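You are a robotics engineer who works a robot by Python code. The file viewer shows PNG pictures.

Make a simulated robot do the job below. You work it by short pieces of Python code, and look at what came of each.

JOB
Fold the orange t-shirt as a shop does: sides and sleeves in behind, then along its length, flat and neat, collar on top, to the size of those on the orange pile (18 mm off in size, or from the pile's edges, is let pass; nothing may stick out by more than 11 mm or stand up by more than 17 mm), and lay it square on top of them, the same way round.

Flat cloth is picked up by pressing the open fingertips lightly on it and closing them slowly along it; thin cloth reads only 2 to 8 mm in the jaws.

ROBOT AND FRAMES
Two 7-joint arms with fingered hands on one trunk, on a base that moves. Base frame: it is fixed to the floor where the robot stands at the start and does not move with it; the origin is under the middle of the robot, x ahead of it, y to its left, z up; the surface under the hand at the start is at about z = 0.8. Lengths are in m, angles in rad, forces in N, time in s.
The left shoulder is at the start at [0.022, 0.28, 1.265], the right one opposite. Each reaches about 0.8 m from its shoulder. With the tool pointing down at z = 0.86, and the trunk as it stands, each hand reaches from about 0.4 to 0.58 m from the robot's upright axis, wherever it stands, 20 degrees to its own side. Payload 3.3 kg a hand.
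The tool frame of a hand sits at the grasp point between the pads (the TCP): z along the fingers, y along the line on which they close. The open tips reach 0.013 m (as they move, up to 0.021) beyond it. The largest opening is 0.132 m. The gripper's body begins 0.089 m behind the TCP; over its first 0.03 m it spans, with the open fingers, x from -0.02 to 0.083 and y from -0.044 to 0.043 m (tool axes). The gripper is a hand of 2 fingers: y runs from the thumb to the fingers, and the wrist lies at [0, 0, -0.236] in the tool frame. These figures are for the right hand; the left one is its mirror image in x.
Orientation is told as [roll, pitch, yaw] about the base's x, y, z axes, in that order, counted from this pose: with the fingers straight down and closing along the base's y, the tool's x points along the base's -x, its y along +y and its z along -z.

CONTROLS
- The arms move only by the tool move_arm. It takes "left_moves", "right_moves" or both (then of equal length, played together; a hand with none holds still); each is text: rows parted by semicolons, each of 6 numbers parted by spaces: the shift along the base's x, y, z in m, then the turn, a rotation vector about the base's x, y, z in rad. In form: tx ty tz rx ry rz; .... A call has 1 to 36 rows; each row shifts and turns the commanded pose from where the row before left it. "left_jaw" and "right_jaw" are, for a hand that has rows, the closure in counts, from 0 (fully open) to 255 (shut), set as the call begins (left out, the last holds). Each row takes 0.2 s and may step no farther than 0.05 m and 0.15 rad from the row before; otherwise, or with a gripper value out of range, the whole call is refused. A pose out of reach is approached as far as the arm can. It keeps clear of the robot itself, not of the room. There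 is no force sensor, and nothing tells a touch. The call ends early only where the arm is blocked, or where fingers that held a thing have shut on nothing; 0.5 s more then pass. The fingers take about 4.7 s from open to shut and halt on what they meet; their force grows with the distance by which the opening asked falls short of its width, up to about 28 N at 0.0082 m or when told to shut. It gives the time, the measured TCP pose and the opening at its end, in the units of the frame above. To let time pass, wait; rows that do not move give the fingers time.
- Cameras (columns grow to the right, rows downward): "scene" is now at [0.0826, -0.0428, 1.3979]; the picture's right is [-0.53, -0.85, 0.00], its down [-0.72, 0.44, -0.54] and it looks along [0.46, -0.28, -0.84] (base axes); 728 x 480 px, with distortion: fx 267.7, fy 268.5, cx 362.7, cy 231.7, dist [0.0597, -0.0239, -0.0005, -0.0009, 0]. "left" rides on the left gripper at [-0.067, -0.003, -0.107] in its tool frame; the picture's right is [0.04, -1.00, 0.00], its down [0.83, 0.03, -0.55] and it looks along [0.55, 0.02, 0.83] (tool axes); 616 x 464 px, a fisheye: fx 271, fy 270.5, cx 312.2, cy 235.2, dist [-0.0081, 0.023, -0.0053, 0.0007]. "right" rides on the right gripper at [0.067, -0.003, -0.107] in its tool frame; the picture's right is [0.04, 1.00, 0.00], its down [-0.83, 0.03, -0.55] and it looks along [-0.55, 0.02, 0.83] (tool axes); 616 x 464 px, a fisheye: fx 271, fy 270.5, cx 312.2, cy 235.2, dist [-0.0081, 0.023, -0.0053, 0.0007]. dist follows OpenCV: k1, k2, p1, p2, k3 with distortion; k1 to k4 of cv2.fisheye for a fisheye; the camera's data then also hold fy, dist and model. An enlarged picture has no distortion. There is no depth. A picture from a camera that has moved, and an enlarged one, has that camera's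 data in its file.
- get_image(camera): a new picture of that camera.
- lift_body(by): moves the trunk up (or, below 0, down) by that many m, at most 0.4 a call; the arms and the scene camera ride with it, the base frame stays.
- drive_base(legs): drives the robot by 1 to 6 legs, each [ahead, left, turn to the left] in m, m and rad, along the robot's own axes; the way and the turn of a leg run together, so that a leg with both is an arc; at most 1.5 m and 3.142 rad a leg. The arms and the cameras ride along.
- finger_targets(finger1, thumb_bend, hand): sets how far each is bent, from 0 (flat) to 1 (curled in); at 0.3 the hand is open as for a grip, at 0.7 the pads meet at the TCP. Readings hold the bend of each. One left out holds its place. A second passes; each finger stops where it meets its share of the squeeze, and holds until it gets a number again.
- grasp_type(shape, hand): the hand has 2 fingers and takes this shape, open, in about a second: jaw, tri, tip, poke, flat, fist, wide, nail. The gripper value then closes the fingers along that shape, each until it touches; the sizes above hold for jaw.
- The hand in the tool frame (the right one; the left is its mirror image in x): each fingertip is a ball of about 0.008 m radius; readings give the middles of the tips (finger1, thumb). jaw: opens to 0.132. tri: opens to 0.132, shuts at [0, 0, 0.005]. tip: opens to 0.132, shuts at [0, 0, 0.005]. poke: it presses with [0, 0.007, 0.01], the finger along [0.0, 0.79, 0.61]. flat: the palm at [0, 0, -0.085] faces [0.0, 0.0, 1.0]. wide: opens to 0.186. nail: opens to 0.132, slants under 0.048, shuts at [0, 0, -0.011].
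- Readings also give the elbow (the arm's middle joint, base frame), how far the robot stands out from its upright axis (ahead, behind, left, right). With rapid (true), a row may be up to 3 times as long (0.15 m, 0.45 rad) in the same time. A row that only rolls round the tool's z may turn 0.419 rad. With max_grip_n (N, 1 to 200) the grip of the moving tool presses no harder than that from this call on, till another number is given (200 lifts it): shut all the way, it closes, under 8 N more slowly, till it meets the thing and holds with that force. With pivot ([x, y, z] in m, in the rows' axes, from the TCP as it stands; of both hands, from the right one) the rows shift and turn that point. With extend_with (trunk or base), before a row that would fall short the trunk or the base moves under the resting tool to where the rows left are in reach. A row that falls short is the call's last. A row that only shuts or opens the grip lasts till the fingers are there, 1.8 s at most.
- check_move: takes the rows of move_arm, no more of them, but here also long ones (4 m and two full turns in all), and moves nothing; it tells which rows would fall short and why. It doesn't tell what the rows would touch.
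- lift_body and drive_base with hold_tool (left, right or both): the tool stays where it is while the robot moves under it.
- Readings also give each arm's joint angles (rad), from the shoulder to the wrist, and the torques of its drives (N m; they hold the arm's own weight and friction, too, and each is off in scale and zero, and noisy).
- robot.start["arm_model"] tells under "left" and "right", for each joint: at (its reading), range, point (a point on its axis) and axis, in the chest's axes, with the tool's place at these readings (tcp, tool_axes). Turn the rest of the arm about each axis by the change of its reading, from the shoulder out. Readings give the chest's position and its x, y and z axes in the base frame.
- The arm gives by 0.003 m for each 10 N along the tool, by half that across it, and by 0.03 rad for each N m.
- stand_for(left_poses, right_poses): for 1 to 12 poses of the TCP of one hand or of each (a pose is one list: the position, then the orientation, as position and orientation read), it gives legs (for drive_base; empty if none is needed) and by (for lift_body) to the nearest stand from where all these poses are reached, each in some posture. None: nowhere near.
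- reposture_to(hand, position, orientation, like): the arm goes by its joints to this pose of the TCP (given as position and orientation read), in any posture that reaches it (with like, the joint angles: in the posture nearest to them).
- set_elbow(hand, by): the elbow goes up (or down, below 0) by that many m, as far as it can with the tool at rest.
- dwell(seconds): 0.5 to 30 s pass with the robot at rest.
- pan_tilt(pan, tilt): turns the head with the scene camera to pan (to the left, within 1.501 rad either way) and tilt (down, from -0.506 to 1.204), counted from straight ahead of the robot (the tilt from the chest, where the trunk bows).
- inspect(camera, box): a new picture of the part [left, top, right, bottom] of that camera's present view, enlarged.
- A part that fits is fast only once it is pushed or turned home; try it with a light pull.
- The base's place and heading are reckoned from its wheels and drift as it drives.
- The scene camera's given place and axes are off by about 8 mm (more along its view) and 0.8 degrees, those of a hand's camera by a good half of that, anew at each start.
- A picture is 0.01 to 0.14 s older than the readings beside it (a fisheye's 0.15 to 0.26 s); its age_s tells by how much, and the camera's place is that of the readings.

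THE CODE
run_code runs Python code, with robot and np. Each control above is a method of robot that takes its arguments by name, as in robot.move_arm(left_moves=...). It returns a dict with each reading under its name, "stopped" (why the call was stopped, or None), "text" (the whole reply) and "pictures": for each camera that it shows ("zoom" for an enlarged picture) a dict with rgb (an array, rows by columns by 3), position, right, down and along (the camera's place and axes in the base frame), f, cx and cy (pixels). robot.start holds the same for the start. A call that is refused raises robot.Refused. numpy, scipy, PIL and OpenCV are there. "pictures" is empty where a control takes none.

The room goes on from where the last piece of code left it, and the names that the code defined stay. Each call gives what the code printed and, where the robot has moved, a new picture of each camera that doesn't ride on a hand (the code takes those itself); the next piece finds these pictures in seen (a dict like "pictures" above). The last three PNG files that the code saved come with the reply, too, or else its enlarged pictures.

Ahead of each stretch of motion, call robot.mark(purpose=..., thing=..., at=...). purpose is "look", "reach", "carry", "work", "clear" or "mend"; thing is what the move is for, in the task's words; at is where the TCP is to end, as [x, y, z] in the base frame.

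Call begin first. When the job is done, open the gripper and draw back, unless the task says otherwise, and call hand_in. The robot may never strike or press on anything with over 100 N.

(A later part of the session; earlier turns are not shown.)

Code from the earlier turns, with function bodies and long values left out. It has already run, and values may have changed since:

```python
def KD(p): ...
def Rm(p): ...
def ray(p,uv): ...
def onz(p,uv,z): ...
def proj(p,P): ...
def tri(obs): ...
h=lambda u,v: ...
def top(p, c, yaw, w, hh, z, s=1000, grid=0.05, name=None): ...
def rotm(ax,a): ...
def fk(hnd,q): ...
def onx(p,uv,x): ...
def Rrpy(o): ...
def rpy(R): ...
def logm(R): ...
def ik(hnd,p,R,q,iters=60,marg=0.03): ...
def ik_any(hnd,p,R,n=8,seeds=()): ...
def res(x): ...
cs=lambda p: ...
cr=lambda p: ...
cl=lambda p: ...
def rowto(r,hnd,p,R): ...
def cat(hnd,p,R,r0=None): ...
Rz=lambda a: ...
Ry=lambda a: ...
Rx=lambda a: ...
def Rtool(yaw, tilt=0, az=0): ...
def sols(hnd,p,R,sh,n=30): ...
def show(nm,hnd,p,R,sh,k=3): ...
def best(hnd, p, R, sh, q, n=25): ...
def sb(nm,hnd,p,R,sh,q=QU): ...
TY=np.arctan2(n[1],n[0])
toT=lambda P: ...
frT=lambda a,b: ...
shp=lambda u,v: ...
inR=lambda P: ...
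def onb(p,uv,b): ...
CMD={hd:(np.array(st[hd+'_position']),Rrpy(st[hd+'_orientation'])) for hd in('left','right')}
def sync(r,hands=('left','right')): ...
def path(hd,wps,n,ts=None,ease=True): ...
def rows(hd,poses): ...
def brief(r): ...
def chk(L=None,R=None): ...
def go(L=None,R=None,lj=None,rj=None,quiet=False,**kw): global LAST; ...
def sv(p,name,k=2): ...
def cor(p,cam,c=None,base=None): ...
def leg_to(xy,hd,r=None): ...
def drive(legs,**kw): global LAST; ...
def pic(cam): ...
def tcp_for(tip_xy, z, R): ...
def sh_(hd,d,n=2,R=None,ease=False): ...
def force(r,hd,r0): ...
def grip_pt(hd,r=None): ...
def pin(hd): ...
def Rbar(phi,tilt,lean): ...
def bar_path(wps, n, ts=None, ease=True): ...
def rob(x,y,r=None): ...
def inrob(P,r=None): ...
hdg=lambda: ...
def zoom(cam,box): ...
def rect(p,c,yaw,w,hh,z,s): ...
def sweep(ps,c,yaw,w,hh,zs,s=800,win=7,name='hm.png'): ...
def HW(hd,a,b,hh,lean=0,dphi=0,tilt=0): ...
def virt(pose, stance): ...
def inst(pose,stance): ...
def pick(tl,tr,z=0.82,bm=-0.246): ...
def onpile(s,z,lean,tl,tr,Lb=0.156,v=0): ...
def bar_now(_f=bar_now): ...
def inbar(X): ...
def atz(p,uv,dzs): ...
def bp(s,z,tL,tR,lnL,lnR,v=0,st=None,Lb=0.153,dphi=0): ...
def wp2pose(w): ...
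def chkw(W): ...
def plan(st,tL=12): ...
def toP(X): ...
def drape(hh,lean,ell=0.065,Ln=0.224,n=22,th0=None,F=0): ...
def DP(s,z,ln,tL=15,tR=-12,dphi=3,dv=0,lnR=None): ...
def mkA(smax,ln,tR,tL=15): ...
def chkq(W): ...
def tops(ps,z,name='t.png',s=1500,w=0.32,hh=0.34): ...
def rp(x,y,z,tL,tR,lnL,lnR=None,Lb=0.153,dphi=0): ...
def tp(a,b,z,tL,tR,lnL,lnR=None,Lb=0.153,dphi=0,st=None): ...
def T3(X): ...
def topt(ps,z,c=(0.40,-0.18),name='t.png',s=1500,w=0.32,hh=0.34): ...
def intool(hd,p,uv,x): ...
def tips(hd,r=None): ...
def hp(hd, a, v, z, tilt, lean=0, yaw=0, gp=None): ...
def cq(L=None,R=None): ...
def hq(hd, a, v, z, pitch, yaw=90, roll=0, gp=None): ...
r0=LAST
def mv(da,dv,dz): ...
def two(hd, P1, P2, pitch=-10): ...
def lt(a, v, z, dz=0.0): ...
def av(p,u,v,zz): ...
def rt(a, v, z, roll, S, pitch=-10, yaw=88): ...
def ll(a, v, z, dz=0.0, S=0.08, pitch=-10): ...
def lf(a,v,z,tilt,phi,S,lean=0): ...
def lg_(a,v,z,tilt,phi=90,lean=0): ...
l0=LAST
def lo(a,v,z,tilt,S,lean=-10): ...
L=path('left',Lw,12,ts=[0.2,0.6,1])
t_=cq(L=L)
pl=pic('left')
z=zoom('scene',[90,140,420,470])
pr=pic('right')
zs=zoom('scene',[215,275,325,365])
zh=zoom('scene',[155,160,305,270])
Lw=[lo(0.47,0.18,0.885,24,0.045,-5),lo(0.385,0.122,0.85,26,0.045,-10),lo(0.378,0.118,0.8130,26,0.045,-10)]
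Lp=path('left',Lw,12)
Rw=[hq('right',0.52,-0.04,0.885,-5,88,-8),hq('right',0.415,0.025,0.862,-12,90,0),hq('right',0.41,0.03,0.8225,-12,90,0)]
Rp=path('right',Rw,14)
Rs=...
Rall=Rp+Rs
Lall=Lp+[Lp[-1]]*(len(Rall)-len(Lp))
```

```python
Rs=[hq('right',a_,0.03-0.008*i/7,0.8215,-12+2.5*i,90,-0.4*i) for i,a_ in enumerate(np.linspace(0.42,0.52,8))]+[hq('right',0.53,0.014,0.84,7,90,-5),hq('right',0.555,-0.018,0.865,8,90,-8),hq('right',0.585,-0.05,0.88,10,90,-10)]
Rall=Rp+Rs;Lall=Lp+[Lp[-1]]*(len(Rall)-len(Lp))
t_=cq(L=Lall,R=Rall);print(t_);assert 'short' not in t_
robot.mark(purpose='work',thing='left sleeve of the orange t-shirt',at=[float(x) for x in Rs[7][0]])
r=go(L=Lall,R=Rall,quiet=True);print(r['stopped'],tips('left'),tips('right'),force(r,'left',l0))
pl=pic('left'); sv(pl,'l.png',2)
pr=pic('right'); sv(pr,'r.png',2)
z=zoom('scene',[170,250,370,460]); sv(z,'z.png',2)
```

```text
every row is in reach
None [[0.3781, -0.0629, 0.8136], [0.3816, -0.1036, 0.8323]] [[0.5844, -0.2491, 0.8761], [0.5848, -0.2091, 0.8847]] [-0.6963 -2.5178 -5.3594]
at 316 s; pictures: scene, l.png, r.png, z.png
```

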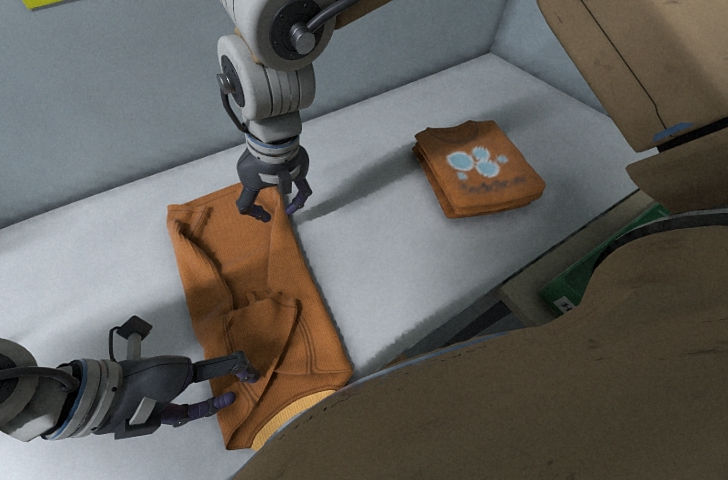

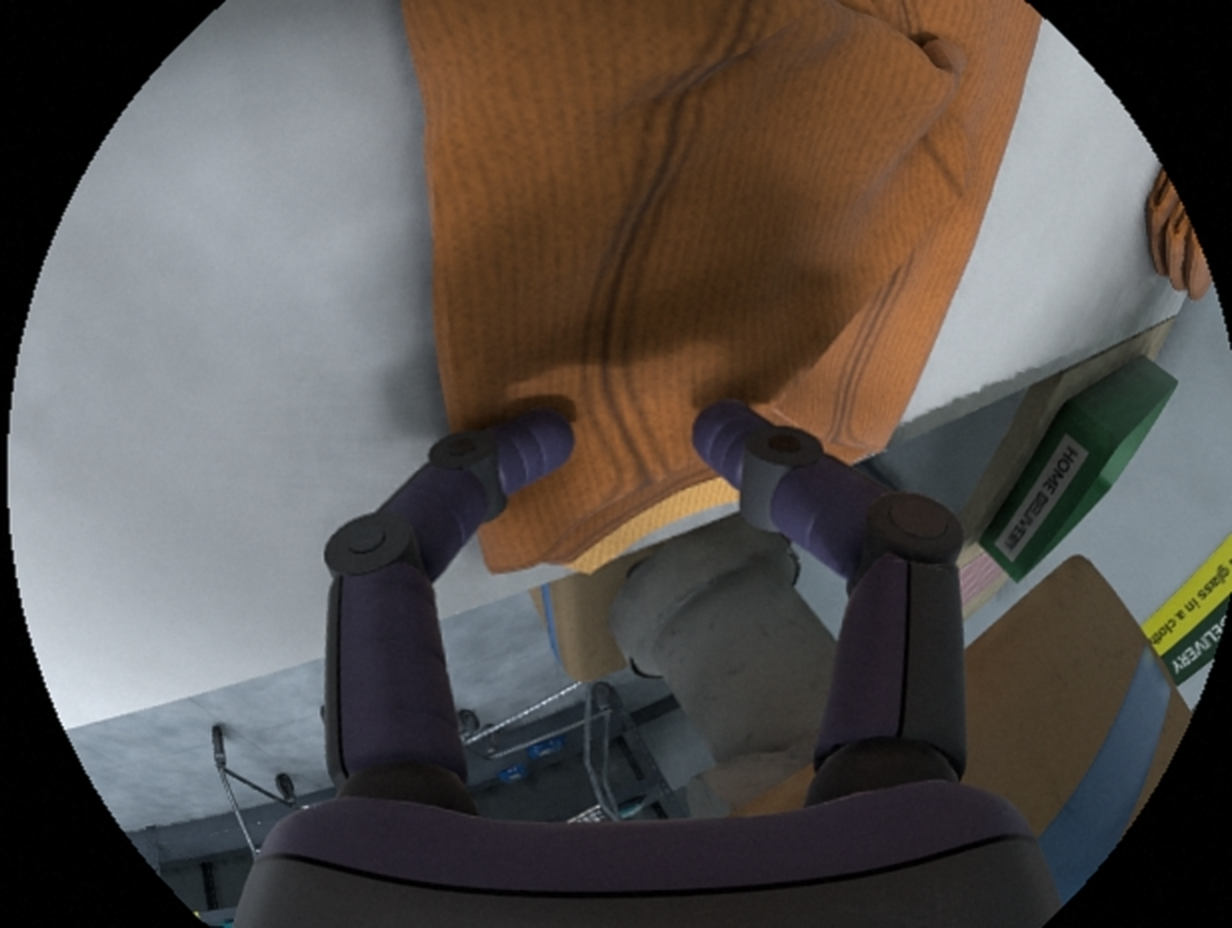

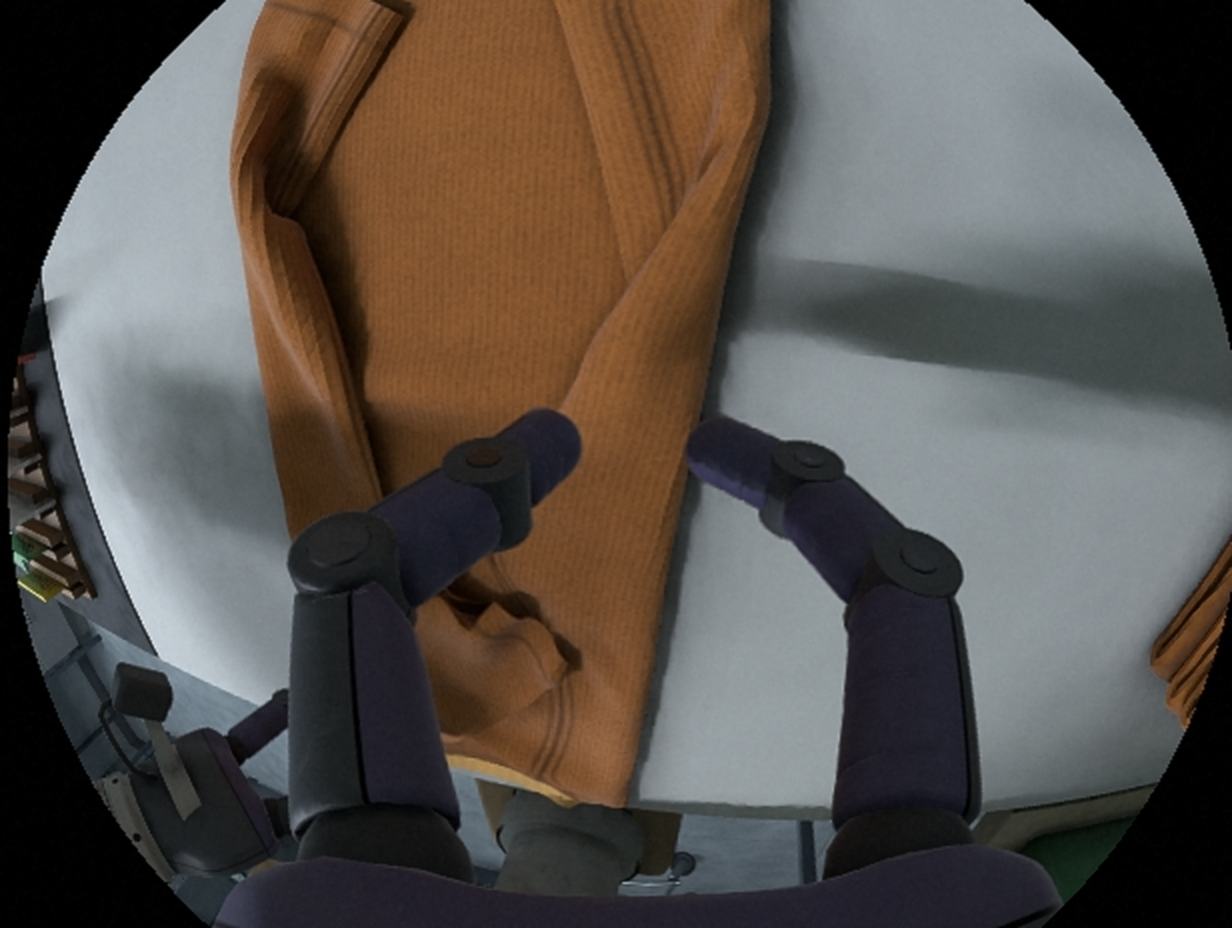

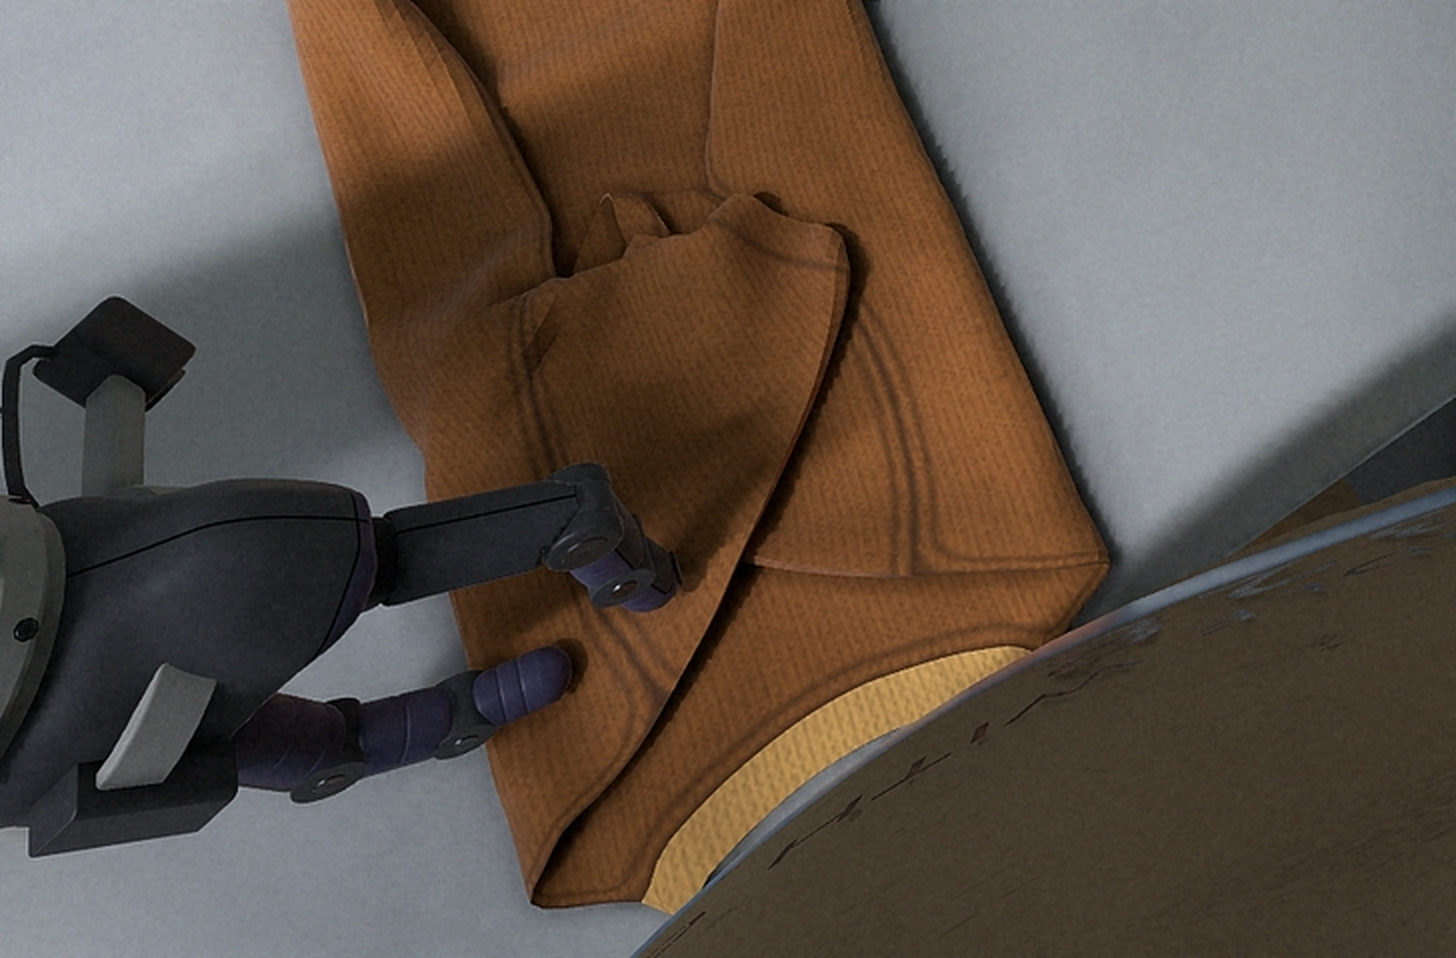

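```python
for pt in (12,20,28):
    w0,j0=two('right',(0.738,-0.035,0.8135),(0.738,0.012,0.8138),pt)
    w1=hq('right',0.77,0.0,0.825,pt+4,90,-5)
    print(pt,cq(R=[hq('right',0.725,-0.02,0.86,pt,90,0),w0,w1]))
```

```text
12 right hand would fall short: row 1, 2, 3 (row 1: the arm would meet the robot's body; short by 0.027 m and 0.035 rad; no clear posture reaches the last pose from here; it
20 right hand would fall short: row 1, 2, 3 (row 1: the arm would meet the robot's body; short by 0.006 m and 0.017 rad; another posture of the arm reaches the last pose; wi
28 every row is in reach
at 316 s; pictures: scene
```

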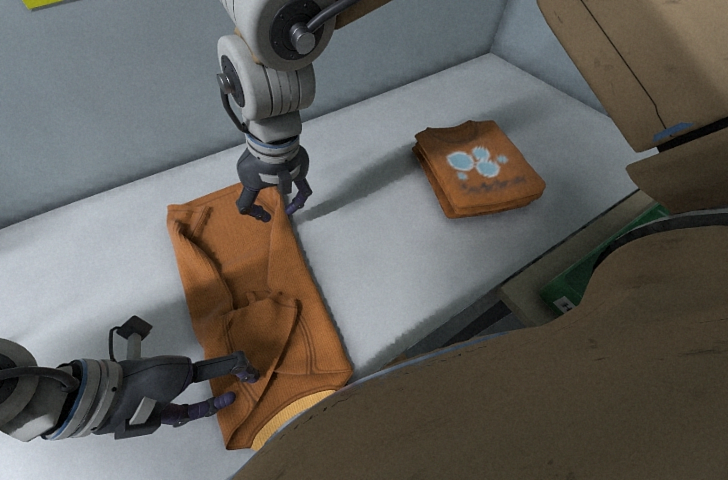

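```python
Rw=[hq('right',0.67,-0.035,0.88,22,90,-5),hq('right',0.728,-0.016,0.852,31,90,0)]
R=path('right',Rw,8)
t_=cq(R=R);print(t_);assert 'short' not in t_
robot.mark(purpose='reach',thing='right hem flap of the orange t-shirt',at=[float(x) for x in Rw[-1][0]])
r=go(R=R,rj=193,quiet=True);print(tips('right'),r['right_finger_gap'])
pr=pic('right'); sv(pr,'r.png',2)
top(pr,frT(0.72,-0.15),TY,0.3,0.22,0.808,s=4000,grid=0.025,name='tr.png')
```

```text
every row is in reach
[[0.7282, -0.2207, 0.8519], [0.7273, -0.1722, 0.853]] 0.0328
at 319 s; pictures: scene, r.png, tr.png
```

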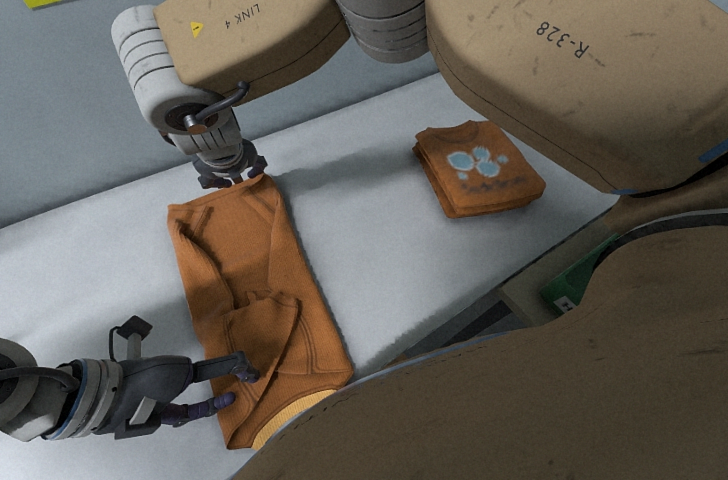

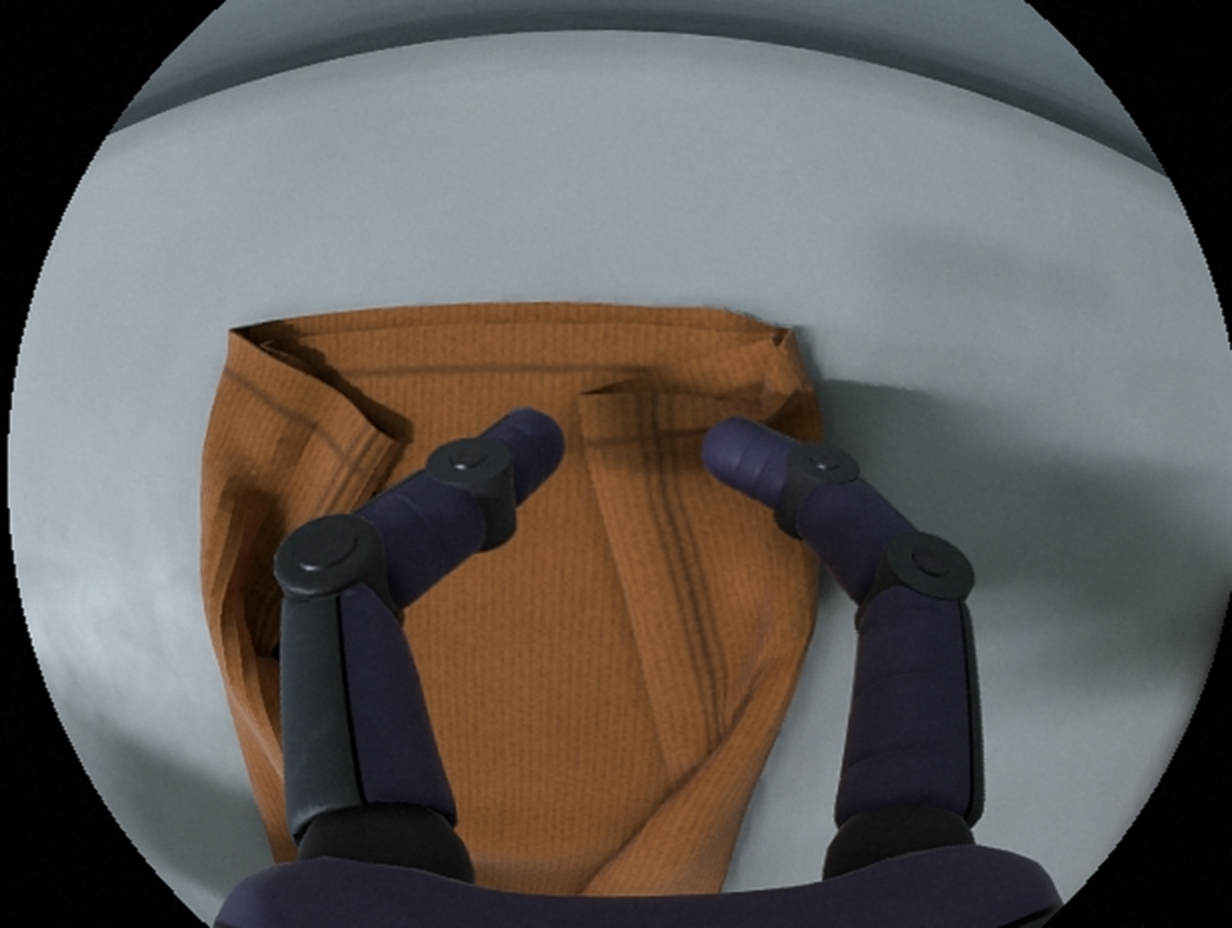

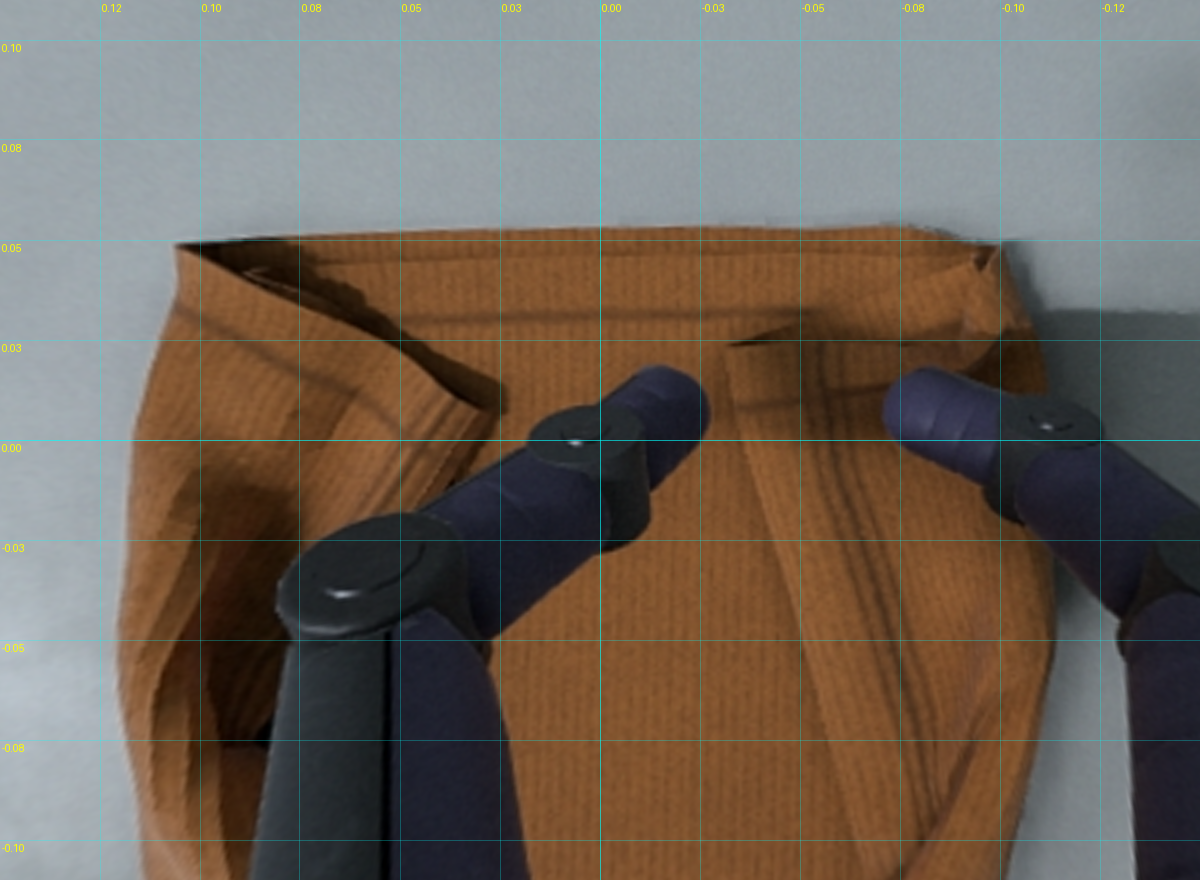

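```python
w0,j0=two('right',(0.731,-0.0385,0.8138),(0.731,0.0100,0.8134),31)
r=go(R=path('right',[w0],4),quiet=True);print(tips('right'))
w1=hq('right',0.731,-0.0275,0.8152,31,90,0)
r=go(R=path('right',[w1],6,ease=False),rj=255,quiet=True,max_grip_n=8);print(tips('right'),r['right_finger_gap'])
r=go(R=path('right',[hq('right',0.738,-0.021,0.826,31,90,-2)],3),quiet=True);print(tips('right'),r['right_finger_gap'])
pr=pic('right'); sv(pr,'r.png',2)
z=zoom('scene',[155,140,305,270]); sv(z,'z.png',2)
```

```text
[[0.7312, -0.2187, 0.8135], [0.7303, -0.1702, 0.8142]]
[[0.7304, -0.2171, 0.8144], [0.731, -0.2001, 0.8148]] 0.0
[[0.7378, -0.2111, 0.8245], [0.7384, -0.195, 0.8251]] 0.0
at 323 s; pictures: scene, r.png, z.png
```

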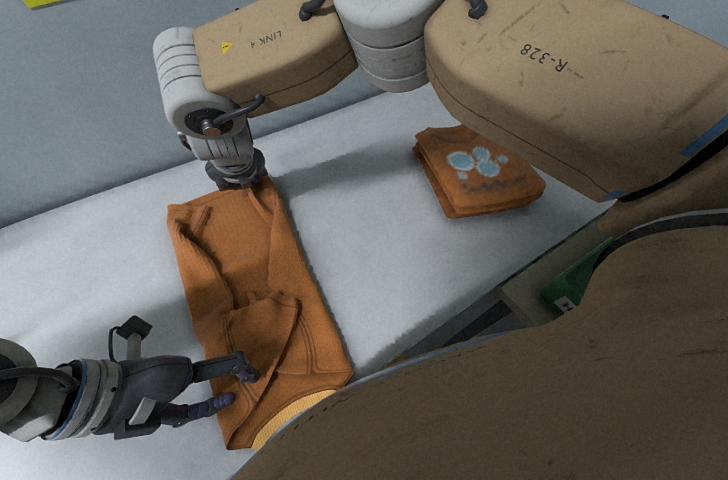

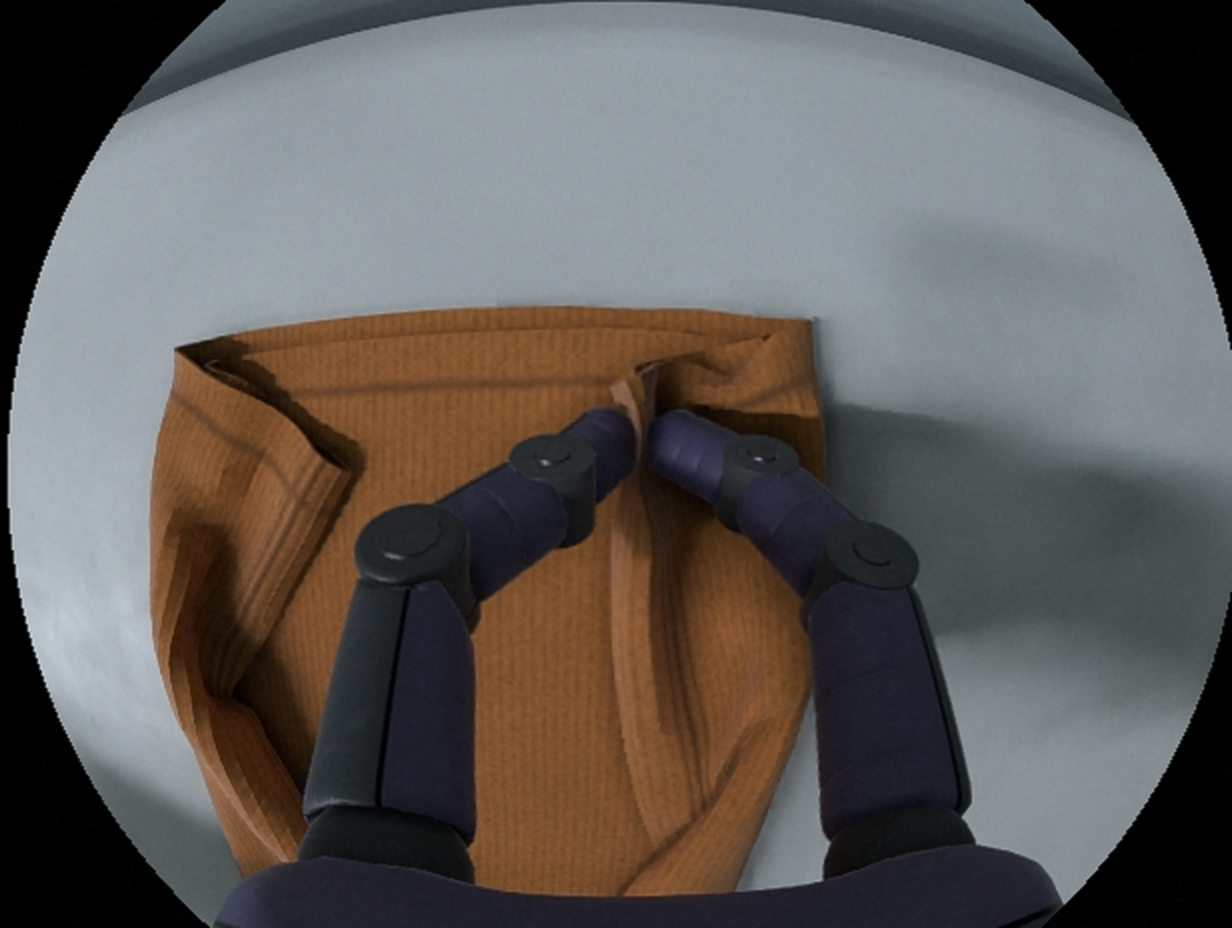

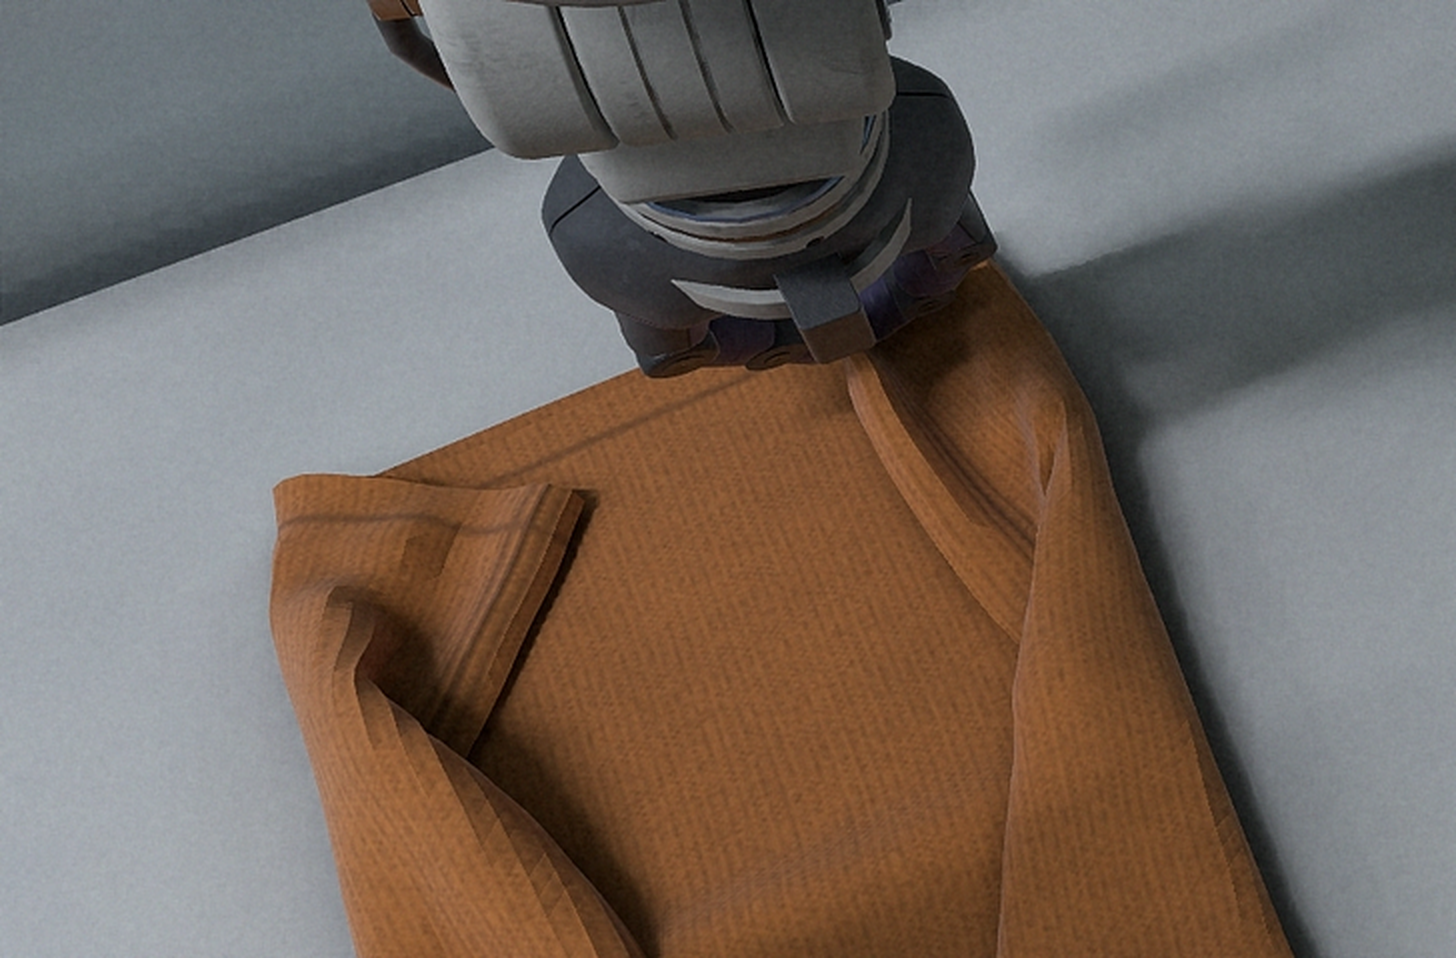

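```python
Rw=[hq('right',0.764,-0.002,0.828,33,90,-4)]
R=path('right',Rw,5);t_=cq(R=R);print(t_);assert 'short' not in t_
robot.mark(purpose='work',thing='right hem flap of the orange t-shirt',at=[float(x) for x in Rw[-1][0]])
r=go(R=R,quiet=True);print(tips('right'),r['right_finger_gap'])
pr=pic('right'); sv(pr,'r.png',2)
z=zoom('scene',[90,140,420,470]); sv(z,'z.png',2)
top(z,frT(0.53,-0.13),TY,0.4,0.56,0.808,s=2000,grid=0.05,name='t.png')
```

```text
every row is in reach
[[0.7645, -0.1919, 0.8264], [0.765, -0.1758, 0.8277]] 0.0
at 326 s; pictures: scene, r.png, z.png, t.png
```

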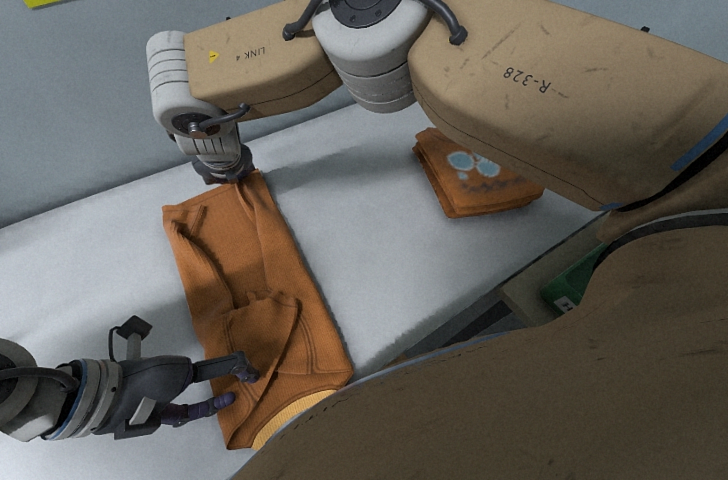

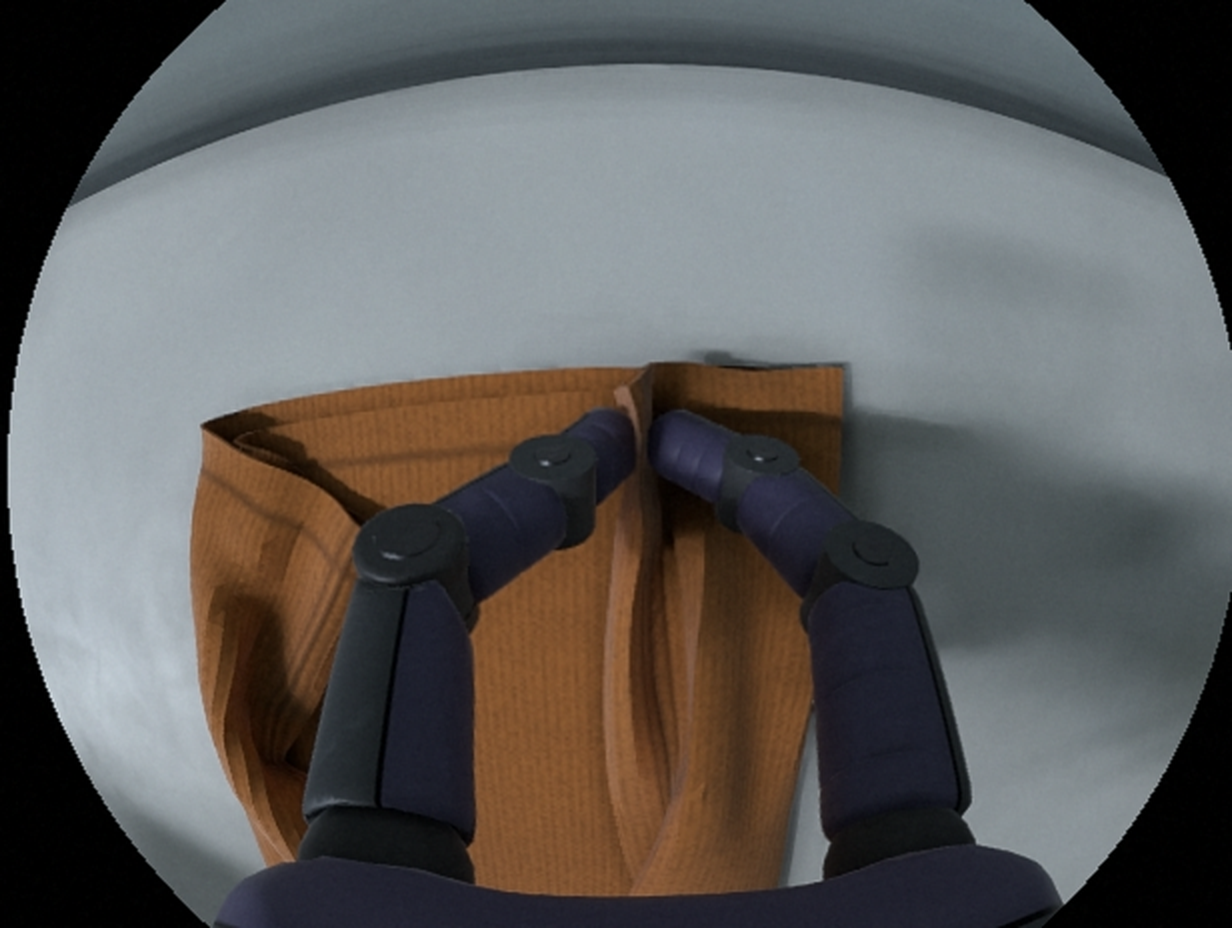

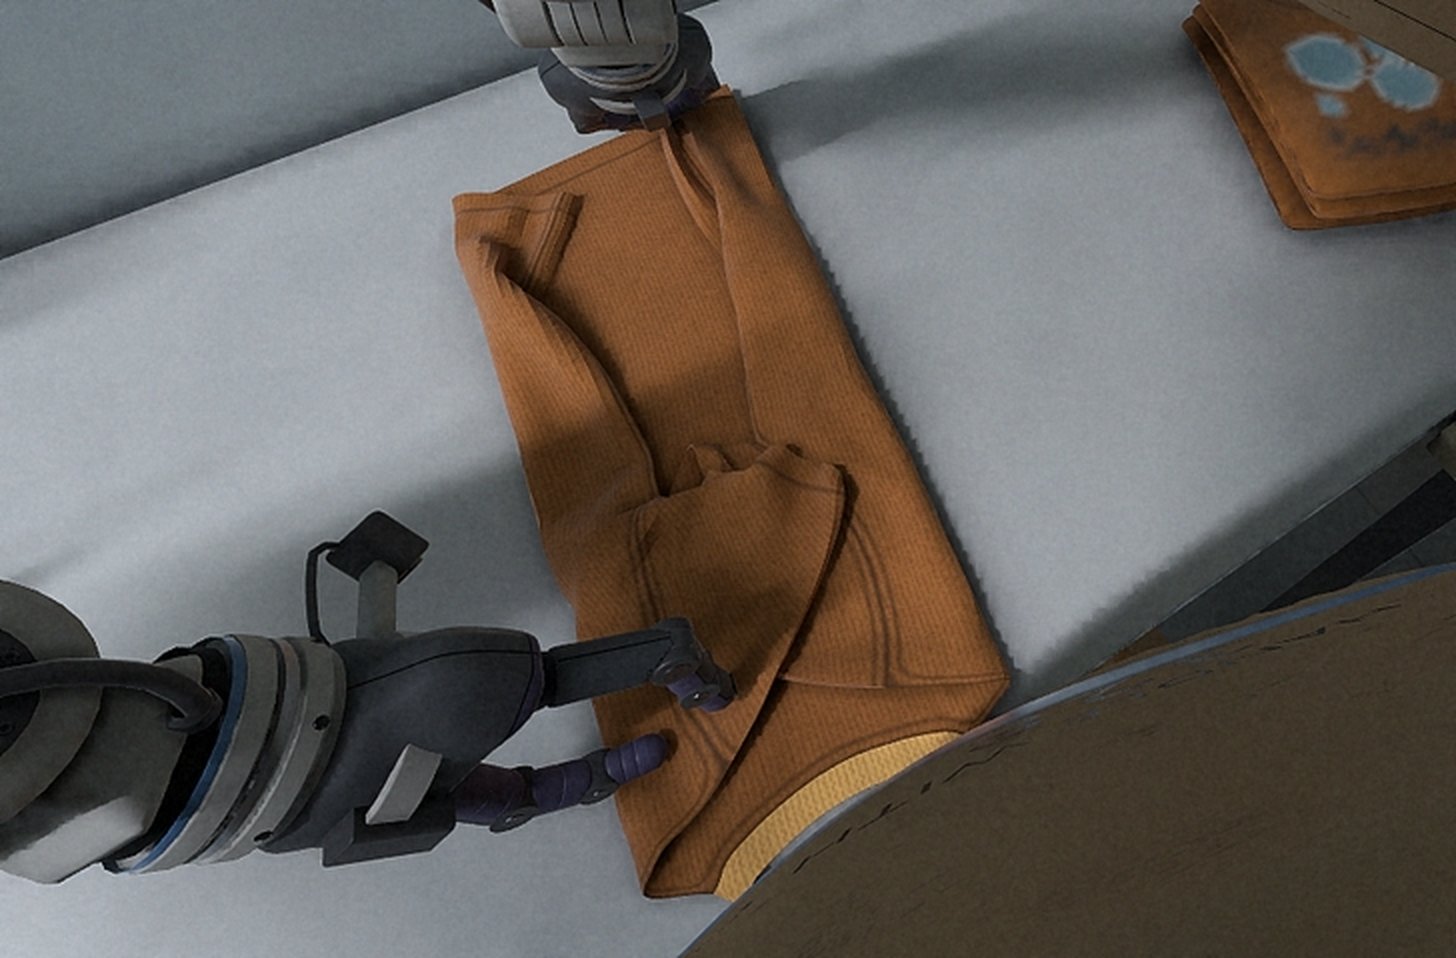

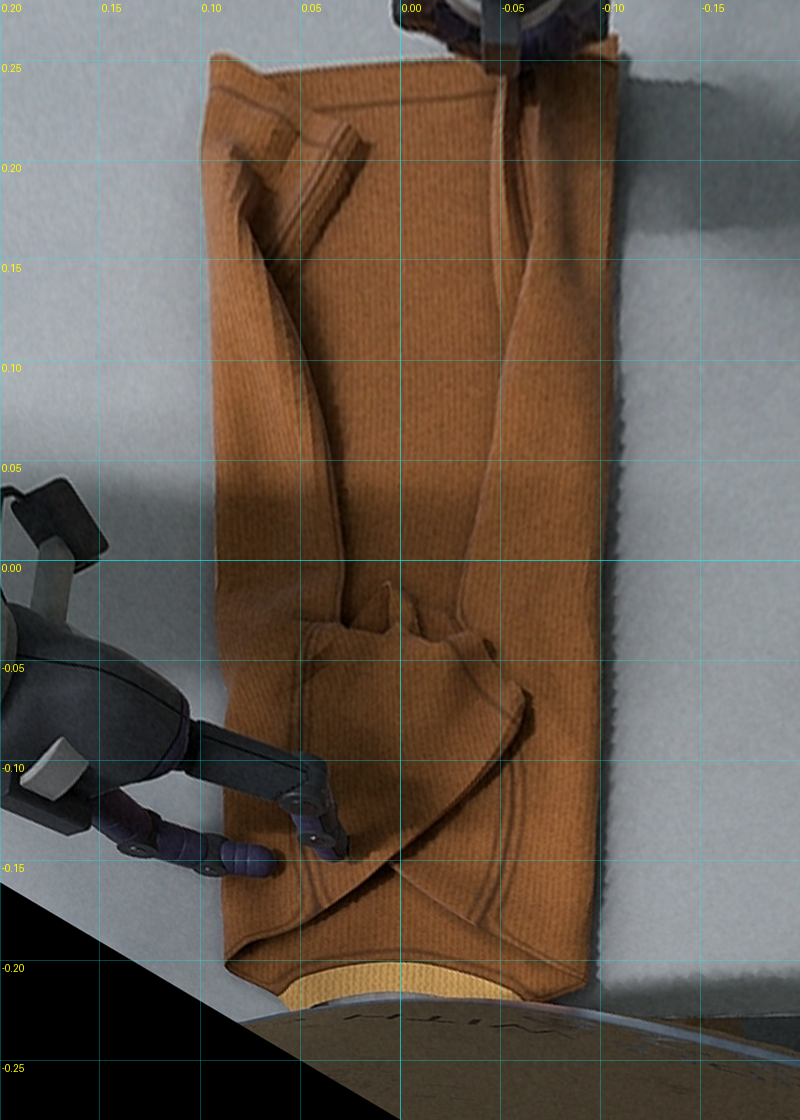

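```python
Ra=path('right',[rt(0.763,-0.011,0.8195,-10,0.025,33,90),rt(0.762,-0.006,0.8195,-18,0.04,33,90)],3)
old=CMD['right'];CMD['right']=Ra[-1]
Rb=path('right',[rt(0.76,0.014,0.8205,-22,0.04,33,90),rt(0.755,0.02,0.85,-22,0.04,32,90),rt(0.62,0.01,0.885,-18,0.04,12,90),rt(0.485,0.04,0.86,-16,0.04,-4,90),rt(0.48,0.045,0.8185,-15,0.04,-6,90)],17,ts=[0.15,0.3,0.55,0.82,1])
CMD['right']=old
Lw=[lo(0.38,0.125,0.85,24,0.045,-10),lo(0.55,0.19,0.885,16,0.045,8),hq('left',0.72,0.09,0.86,28,-90,2,gp=np.array([0,0,0.005]))]
Lb_=[CMD['left']]*3+path('left',Lw,14,ts=[0.15,0.55,1])
print(cq(L=[CMD['left']]*3+Lb_,R=Ra+Rb))
```

```text
every row is in reach
at 326 s; pictures: scene
```

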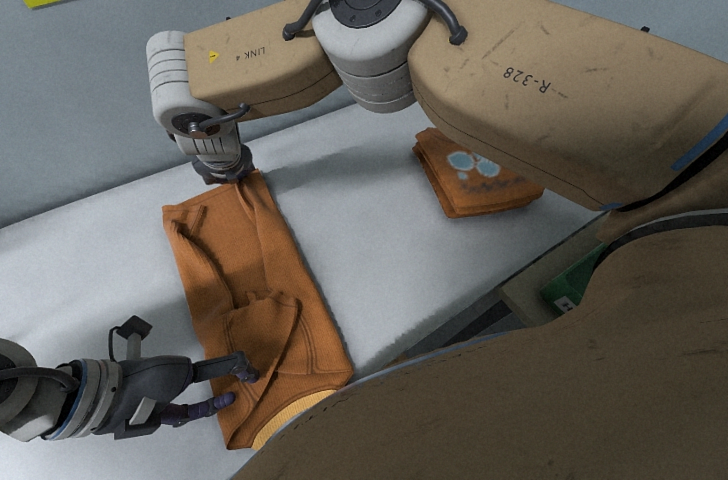

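```python
r=go(R=Ra,rj=210,quiet=True);print(tips('right'),r['right_finger_gap'])
assert r['right_finger_gap']>0.015
robot.mark(purpose='reach',thing='left hem flap of the orange t-shirt',at=[float(x) for x in Lw[-1][0]])
r=go(L=Lb_,R=Rb,lj=193,quiet=True);print(r['stopped'],tips('left'),tips('right'),force(r,'right',r0),r['left_finger_gap'])
pl=pic('left'); sv(pl,'l.png',2)
top(pl,frT(0.70,-0.13),TY,0.3,0.24,0.812,s=4000,grid=0.025,name='tl.png')
```

```text
[[0.7615, -0.1848, 0.8198], [0.7612, -0.1478, 0.8331]] 0.0248
None [[0.7205, -0.0651, 0.8586], [0.7209, -0.1154, 0.8608]] [[0.4797, -0.134, 0.8186], [0.4802, -0.0962, 0.8292]] [ 0.3374 -0.0581  1.0581] 0.032
at 331 s; pictures: scene, l.png, tl.png
```

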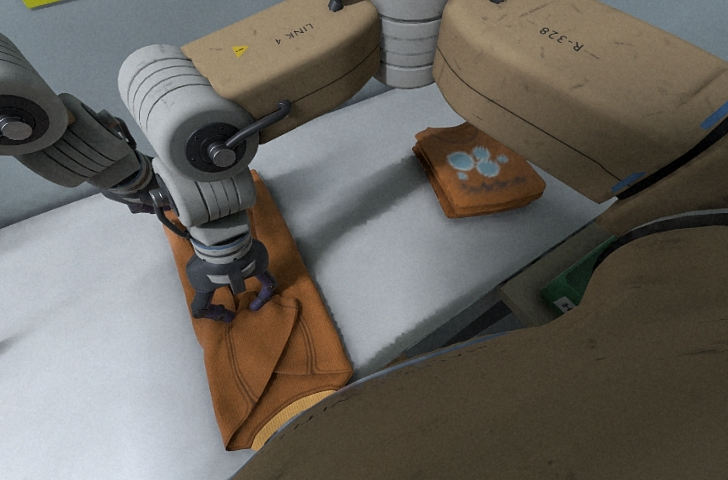

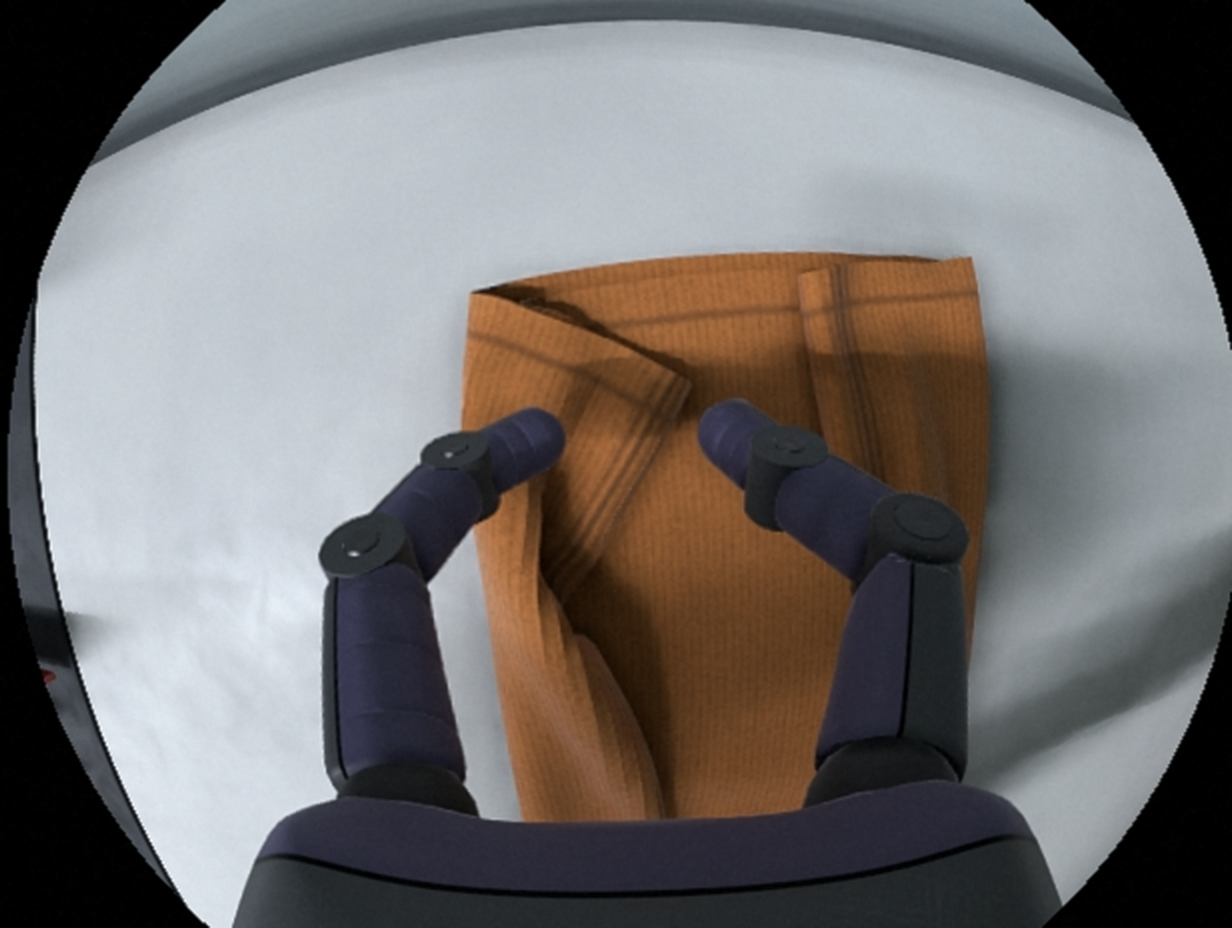

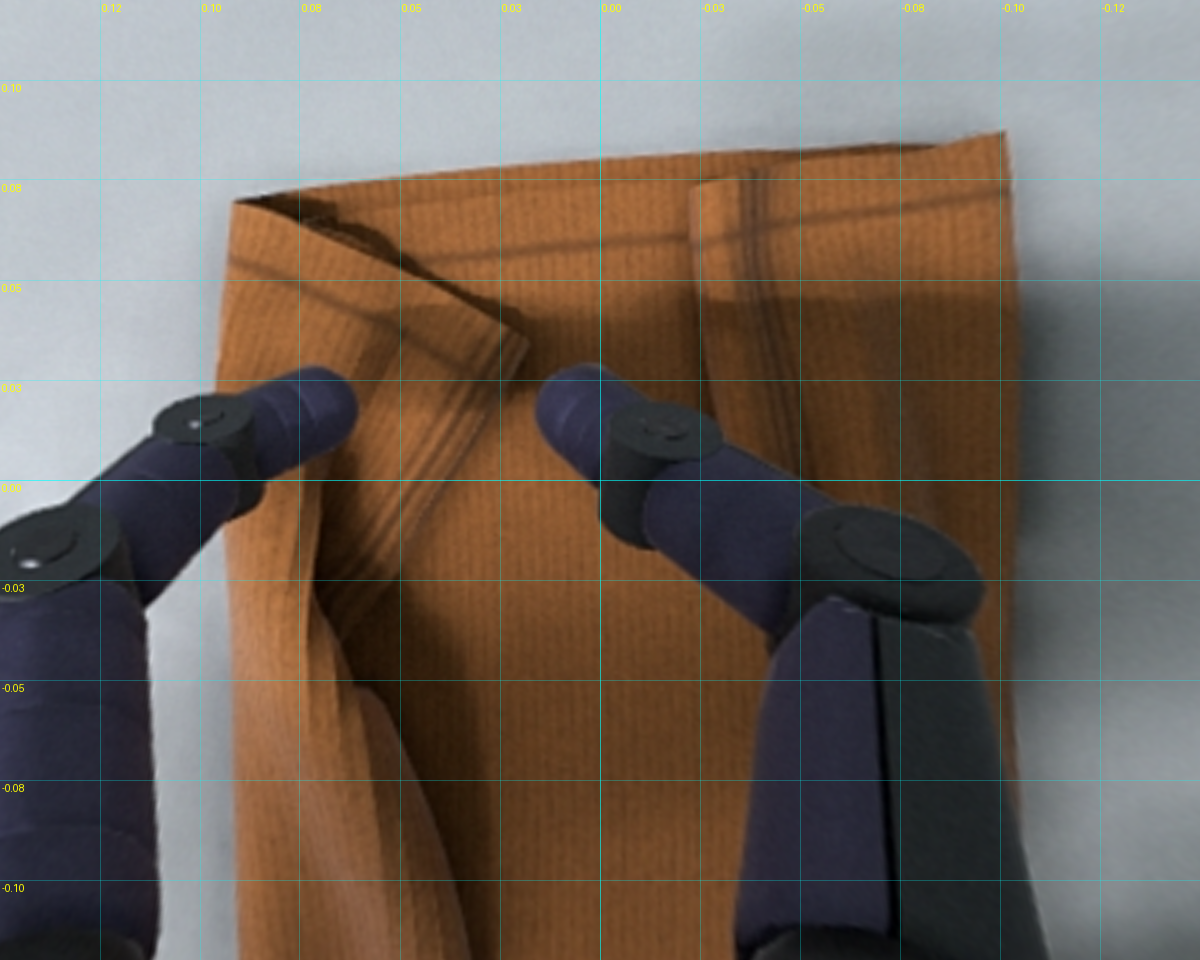

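```python
G5=np.array([0,0,0.005])
w0,j0=two('left',(0.726,0.058,0.8136),(0.726,0.1065,0.8140),28)
r=go(L=path('left',[w0],5),quiet=True);print(tips('left'))
w1=hq('left',0.726,0.096,0.8154,28,-90,0,gp=G5)
r=go(L=path('left',[w1],6,ease=False),lj=255,quiet=True,max_grip_n=8);print(tips('left'),r['left_finger_gap'])
Lw=[hq('left',0.735,0.094,0.826,29,-88,2,gp=G5),hq('left',0.762,0.086,0.827,31,-84,4,gp=G5)]
L=path('left',Lw,6);t_=cq(L=L);print(t_);assert 'short' not in t_
robot.mark(purpose='work',thing='left hem flap of the orange t-shirt',at=[float(x) for x in Lw[-1][0]])
r=go(L=L,quiet=True);print(tips('left'),r['left_finger_gap'])
pl=pic('left'); sv(pl,'l.png',2)
pr=pic('right'); sv(pr,'r.png',2)
top(pl,frT(0.70,-0.13),TY,0.3,0.24,0.812,s=4000,grid=0.025,name='tl.png')
```

```text
[[0.7259, -0.0731, 0.8139], [0.7263, -0.1235, 0.814]]
[[0.7273, -0.0755, 0.8136], [0.7269, -0.0922, 0.8142]] 0.0
every row is in reach
[[0.7627, -0.0857, 0.8233], [0.763, -0.1029, 0.8252]] 0.0
at 336 s; pictures: scene, l.png, r.png, tl.png
```

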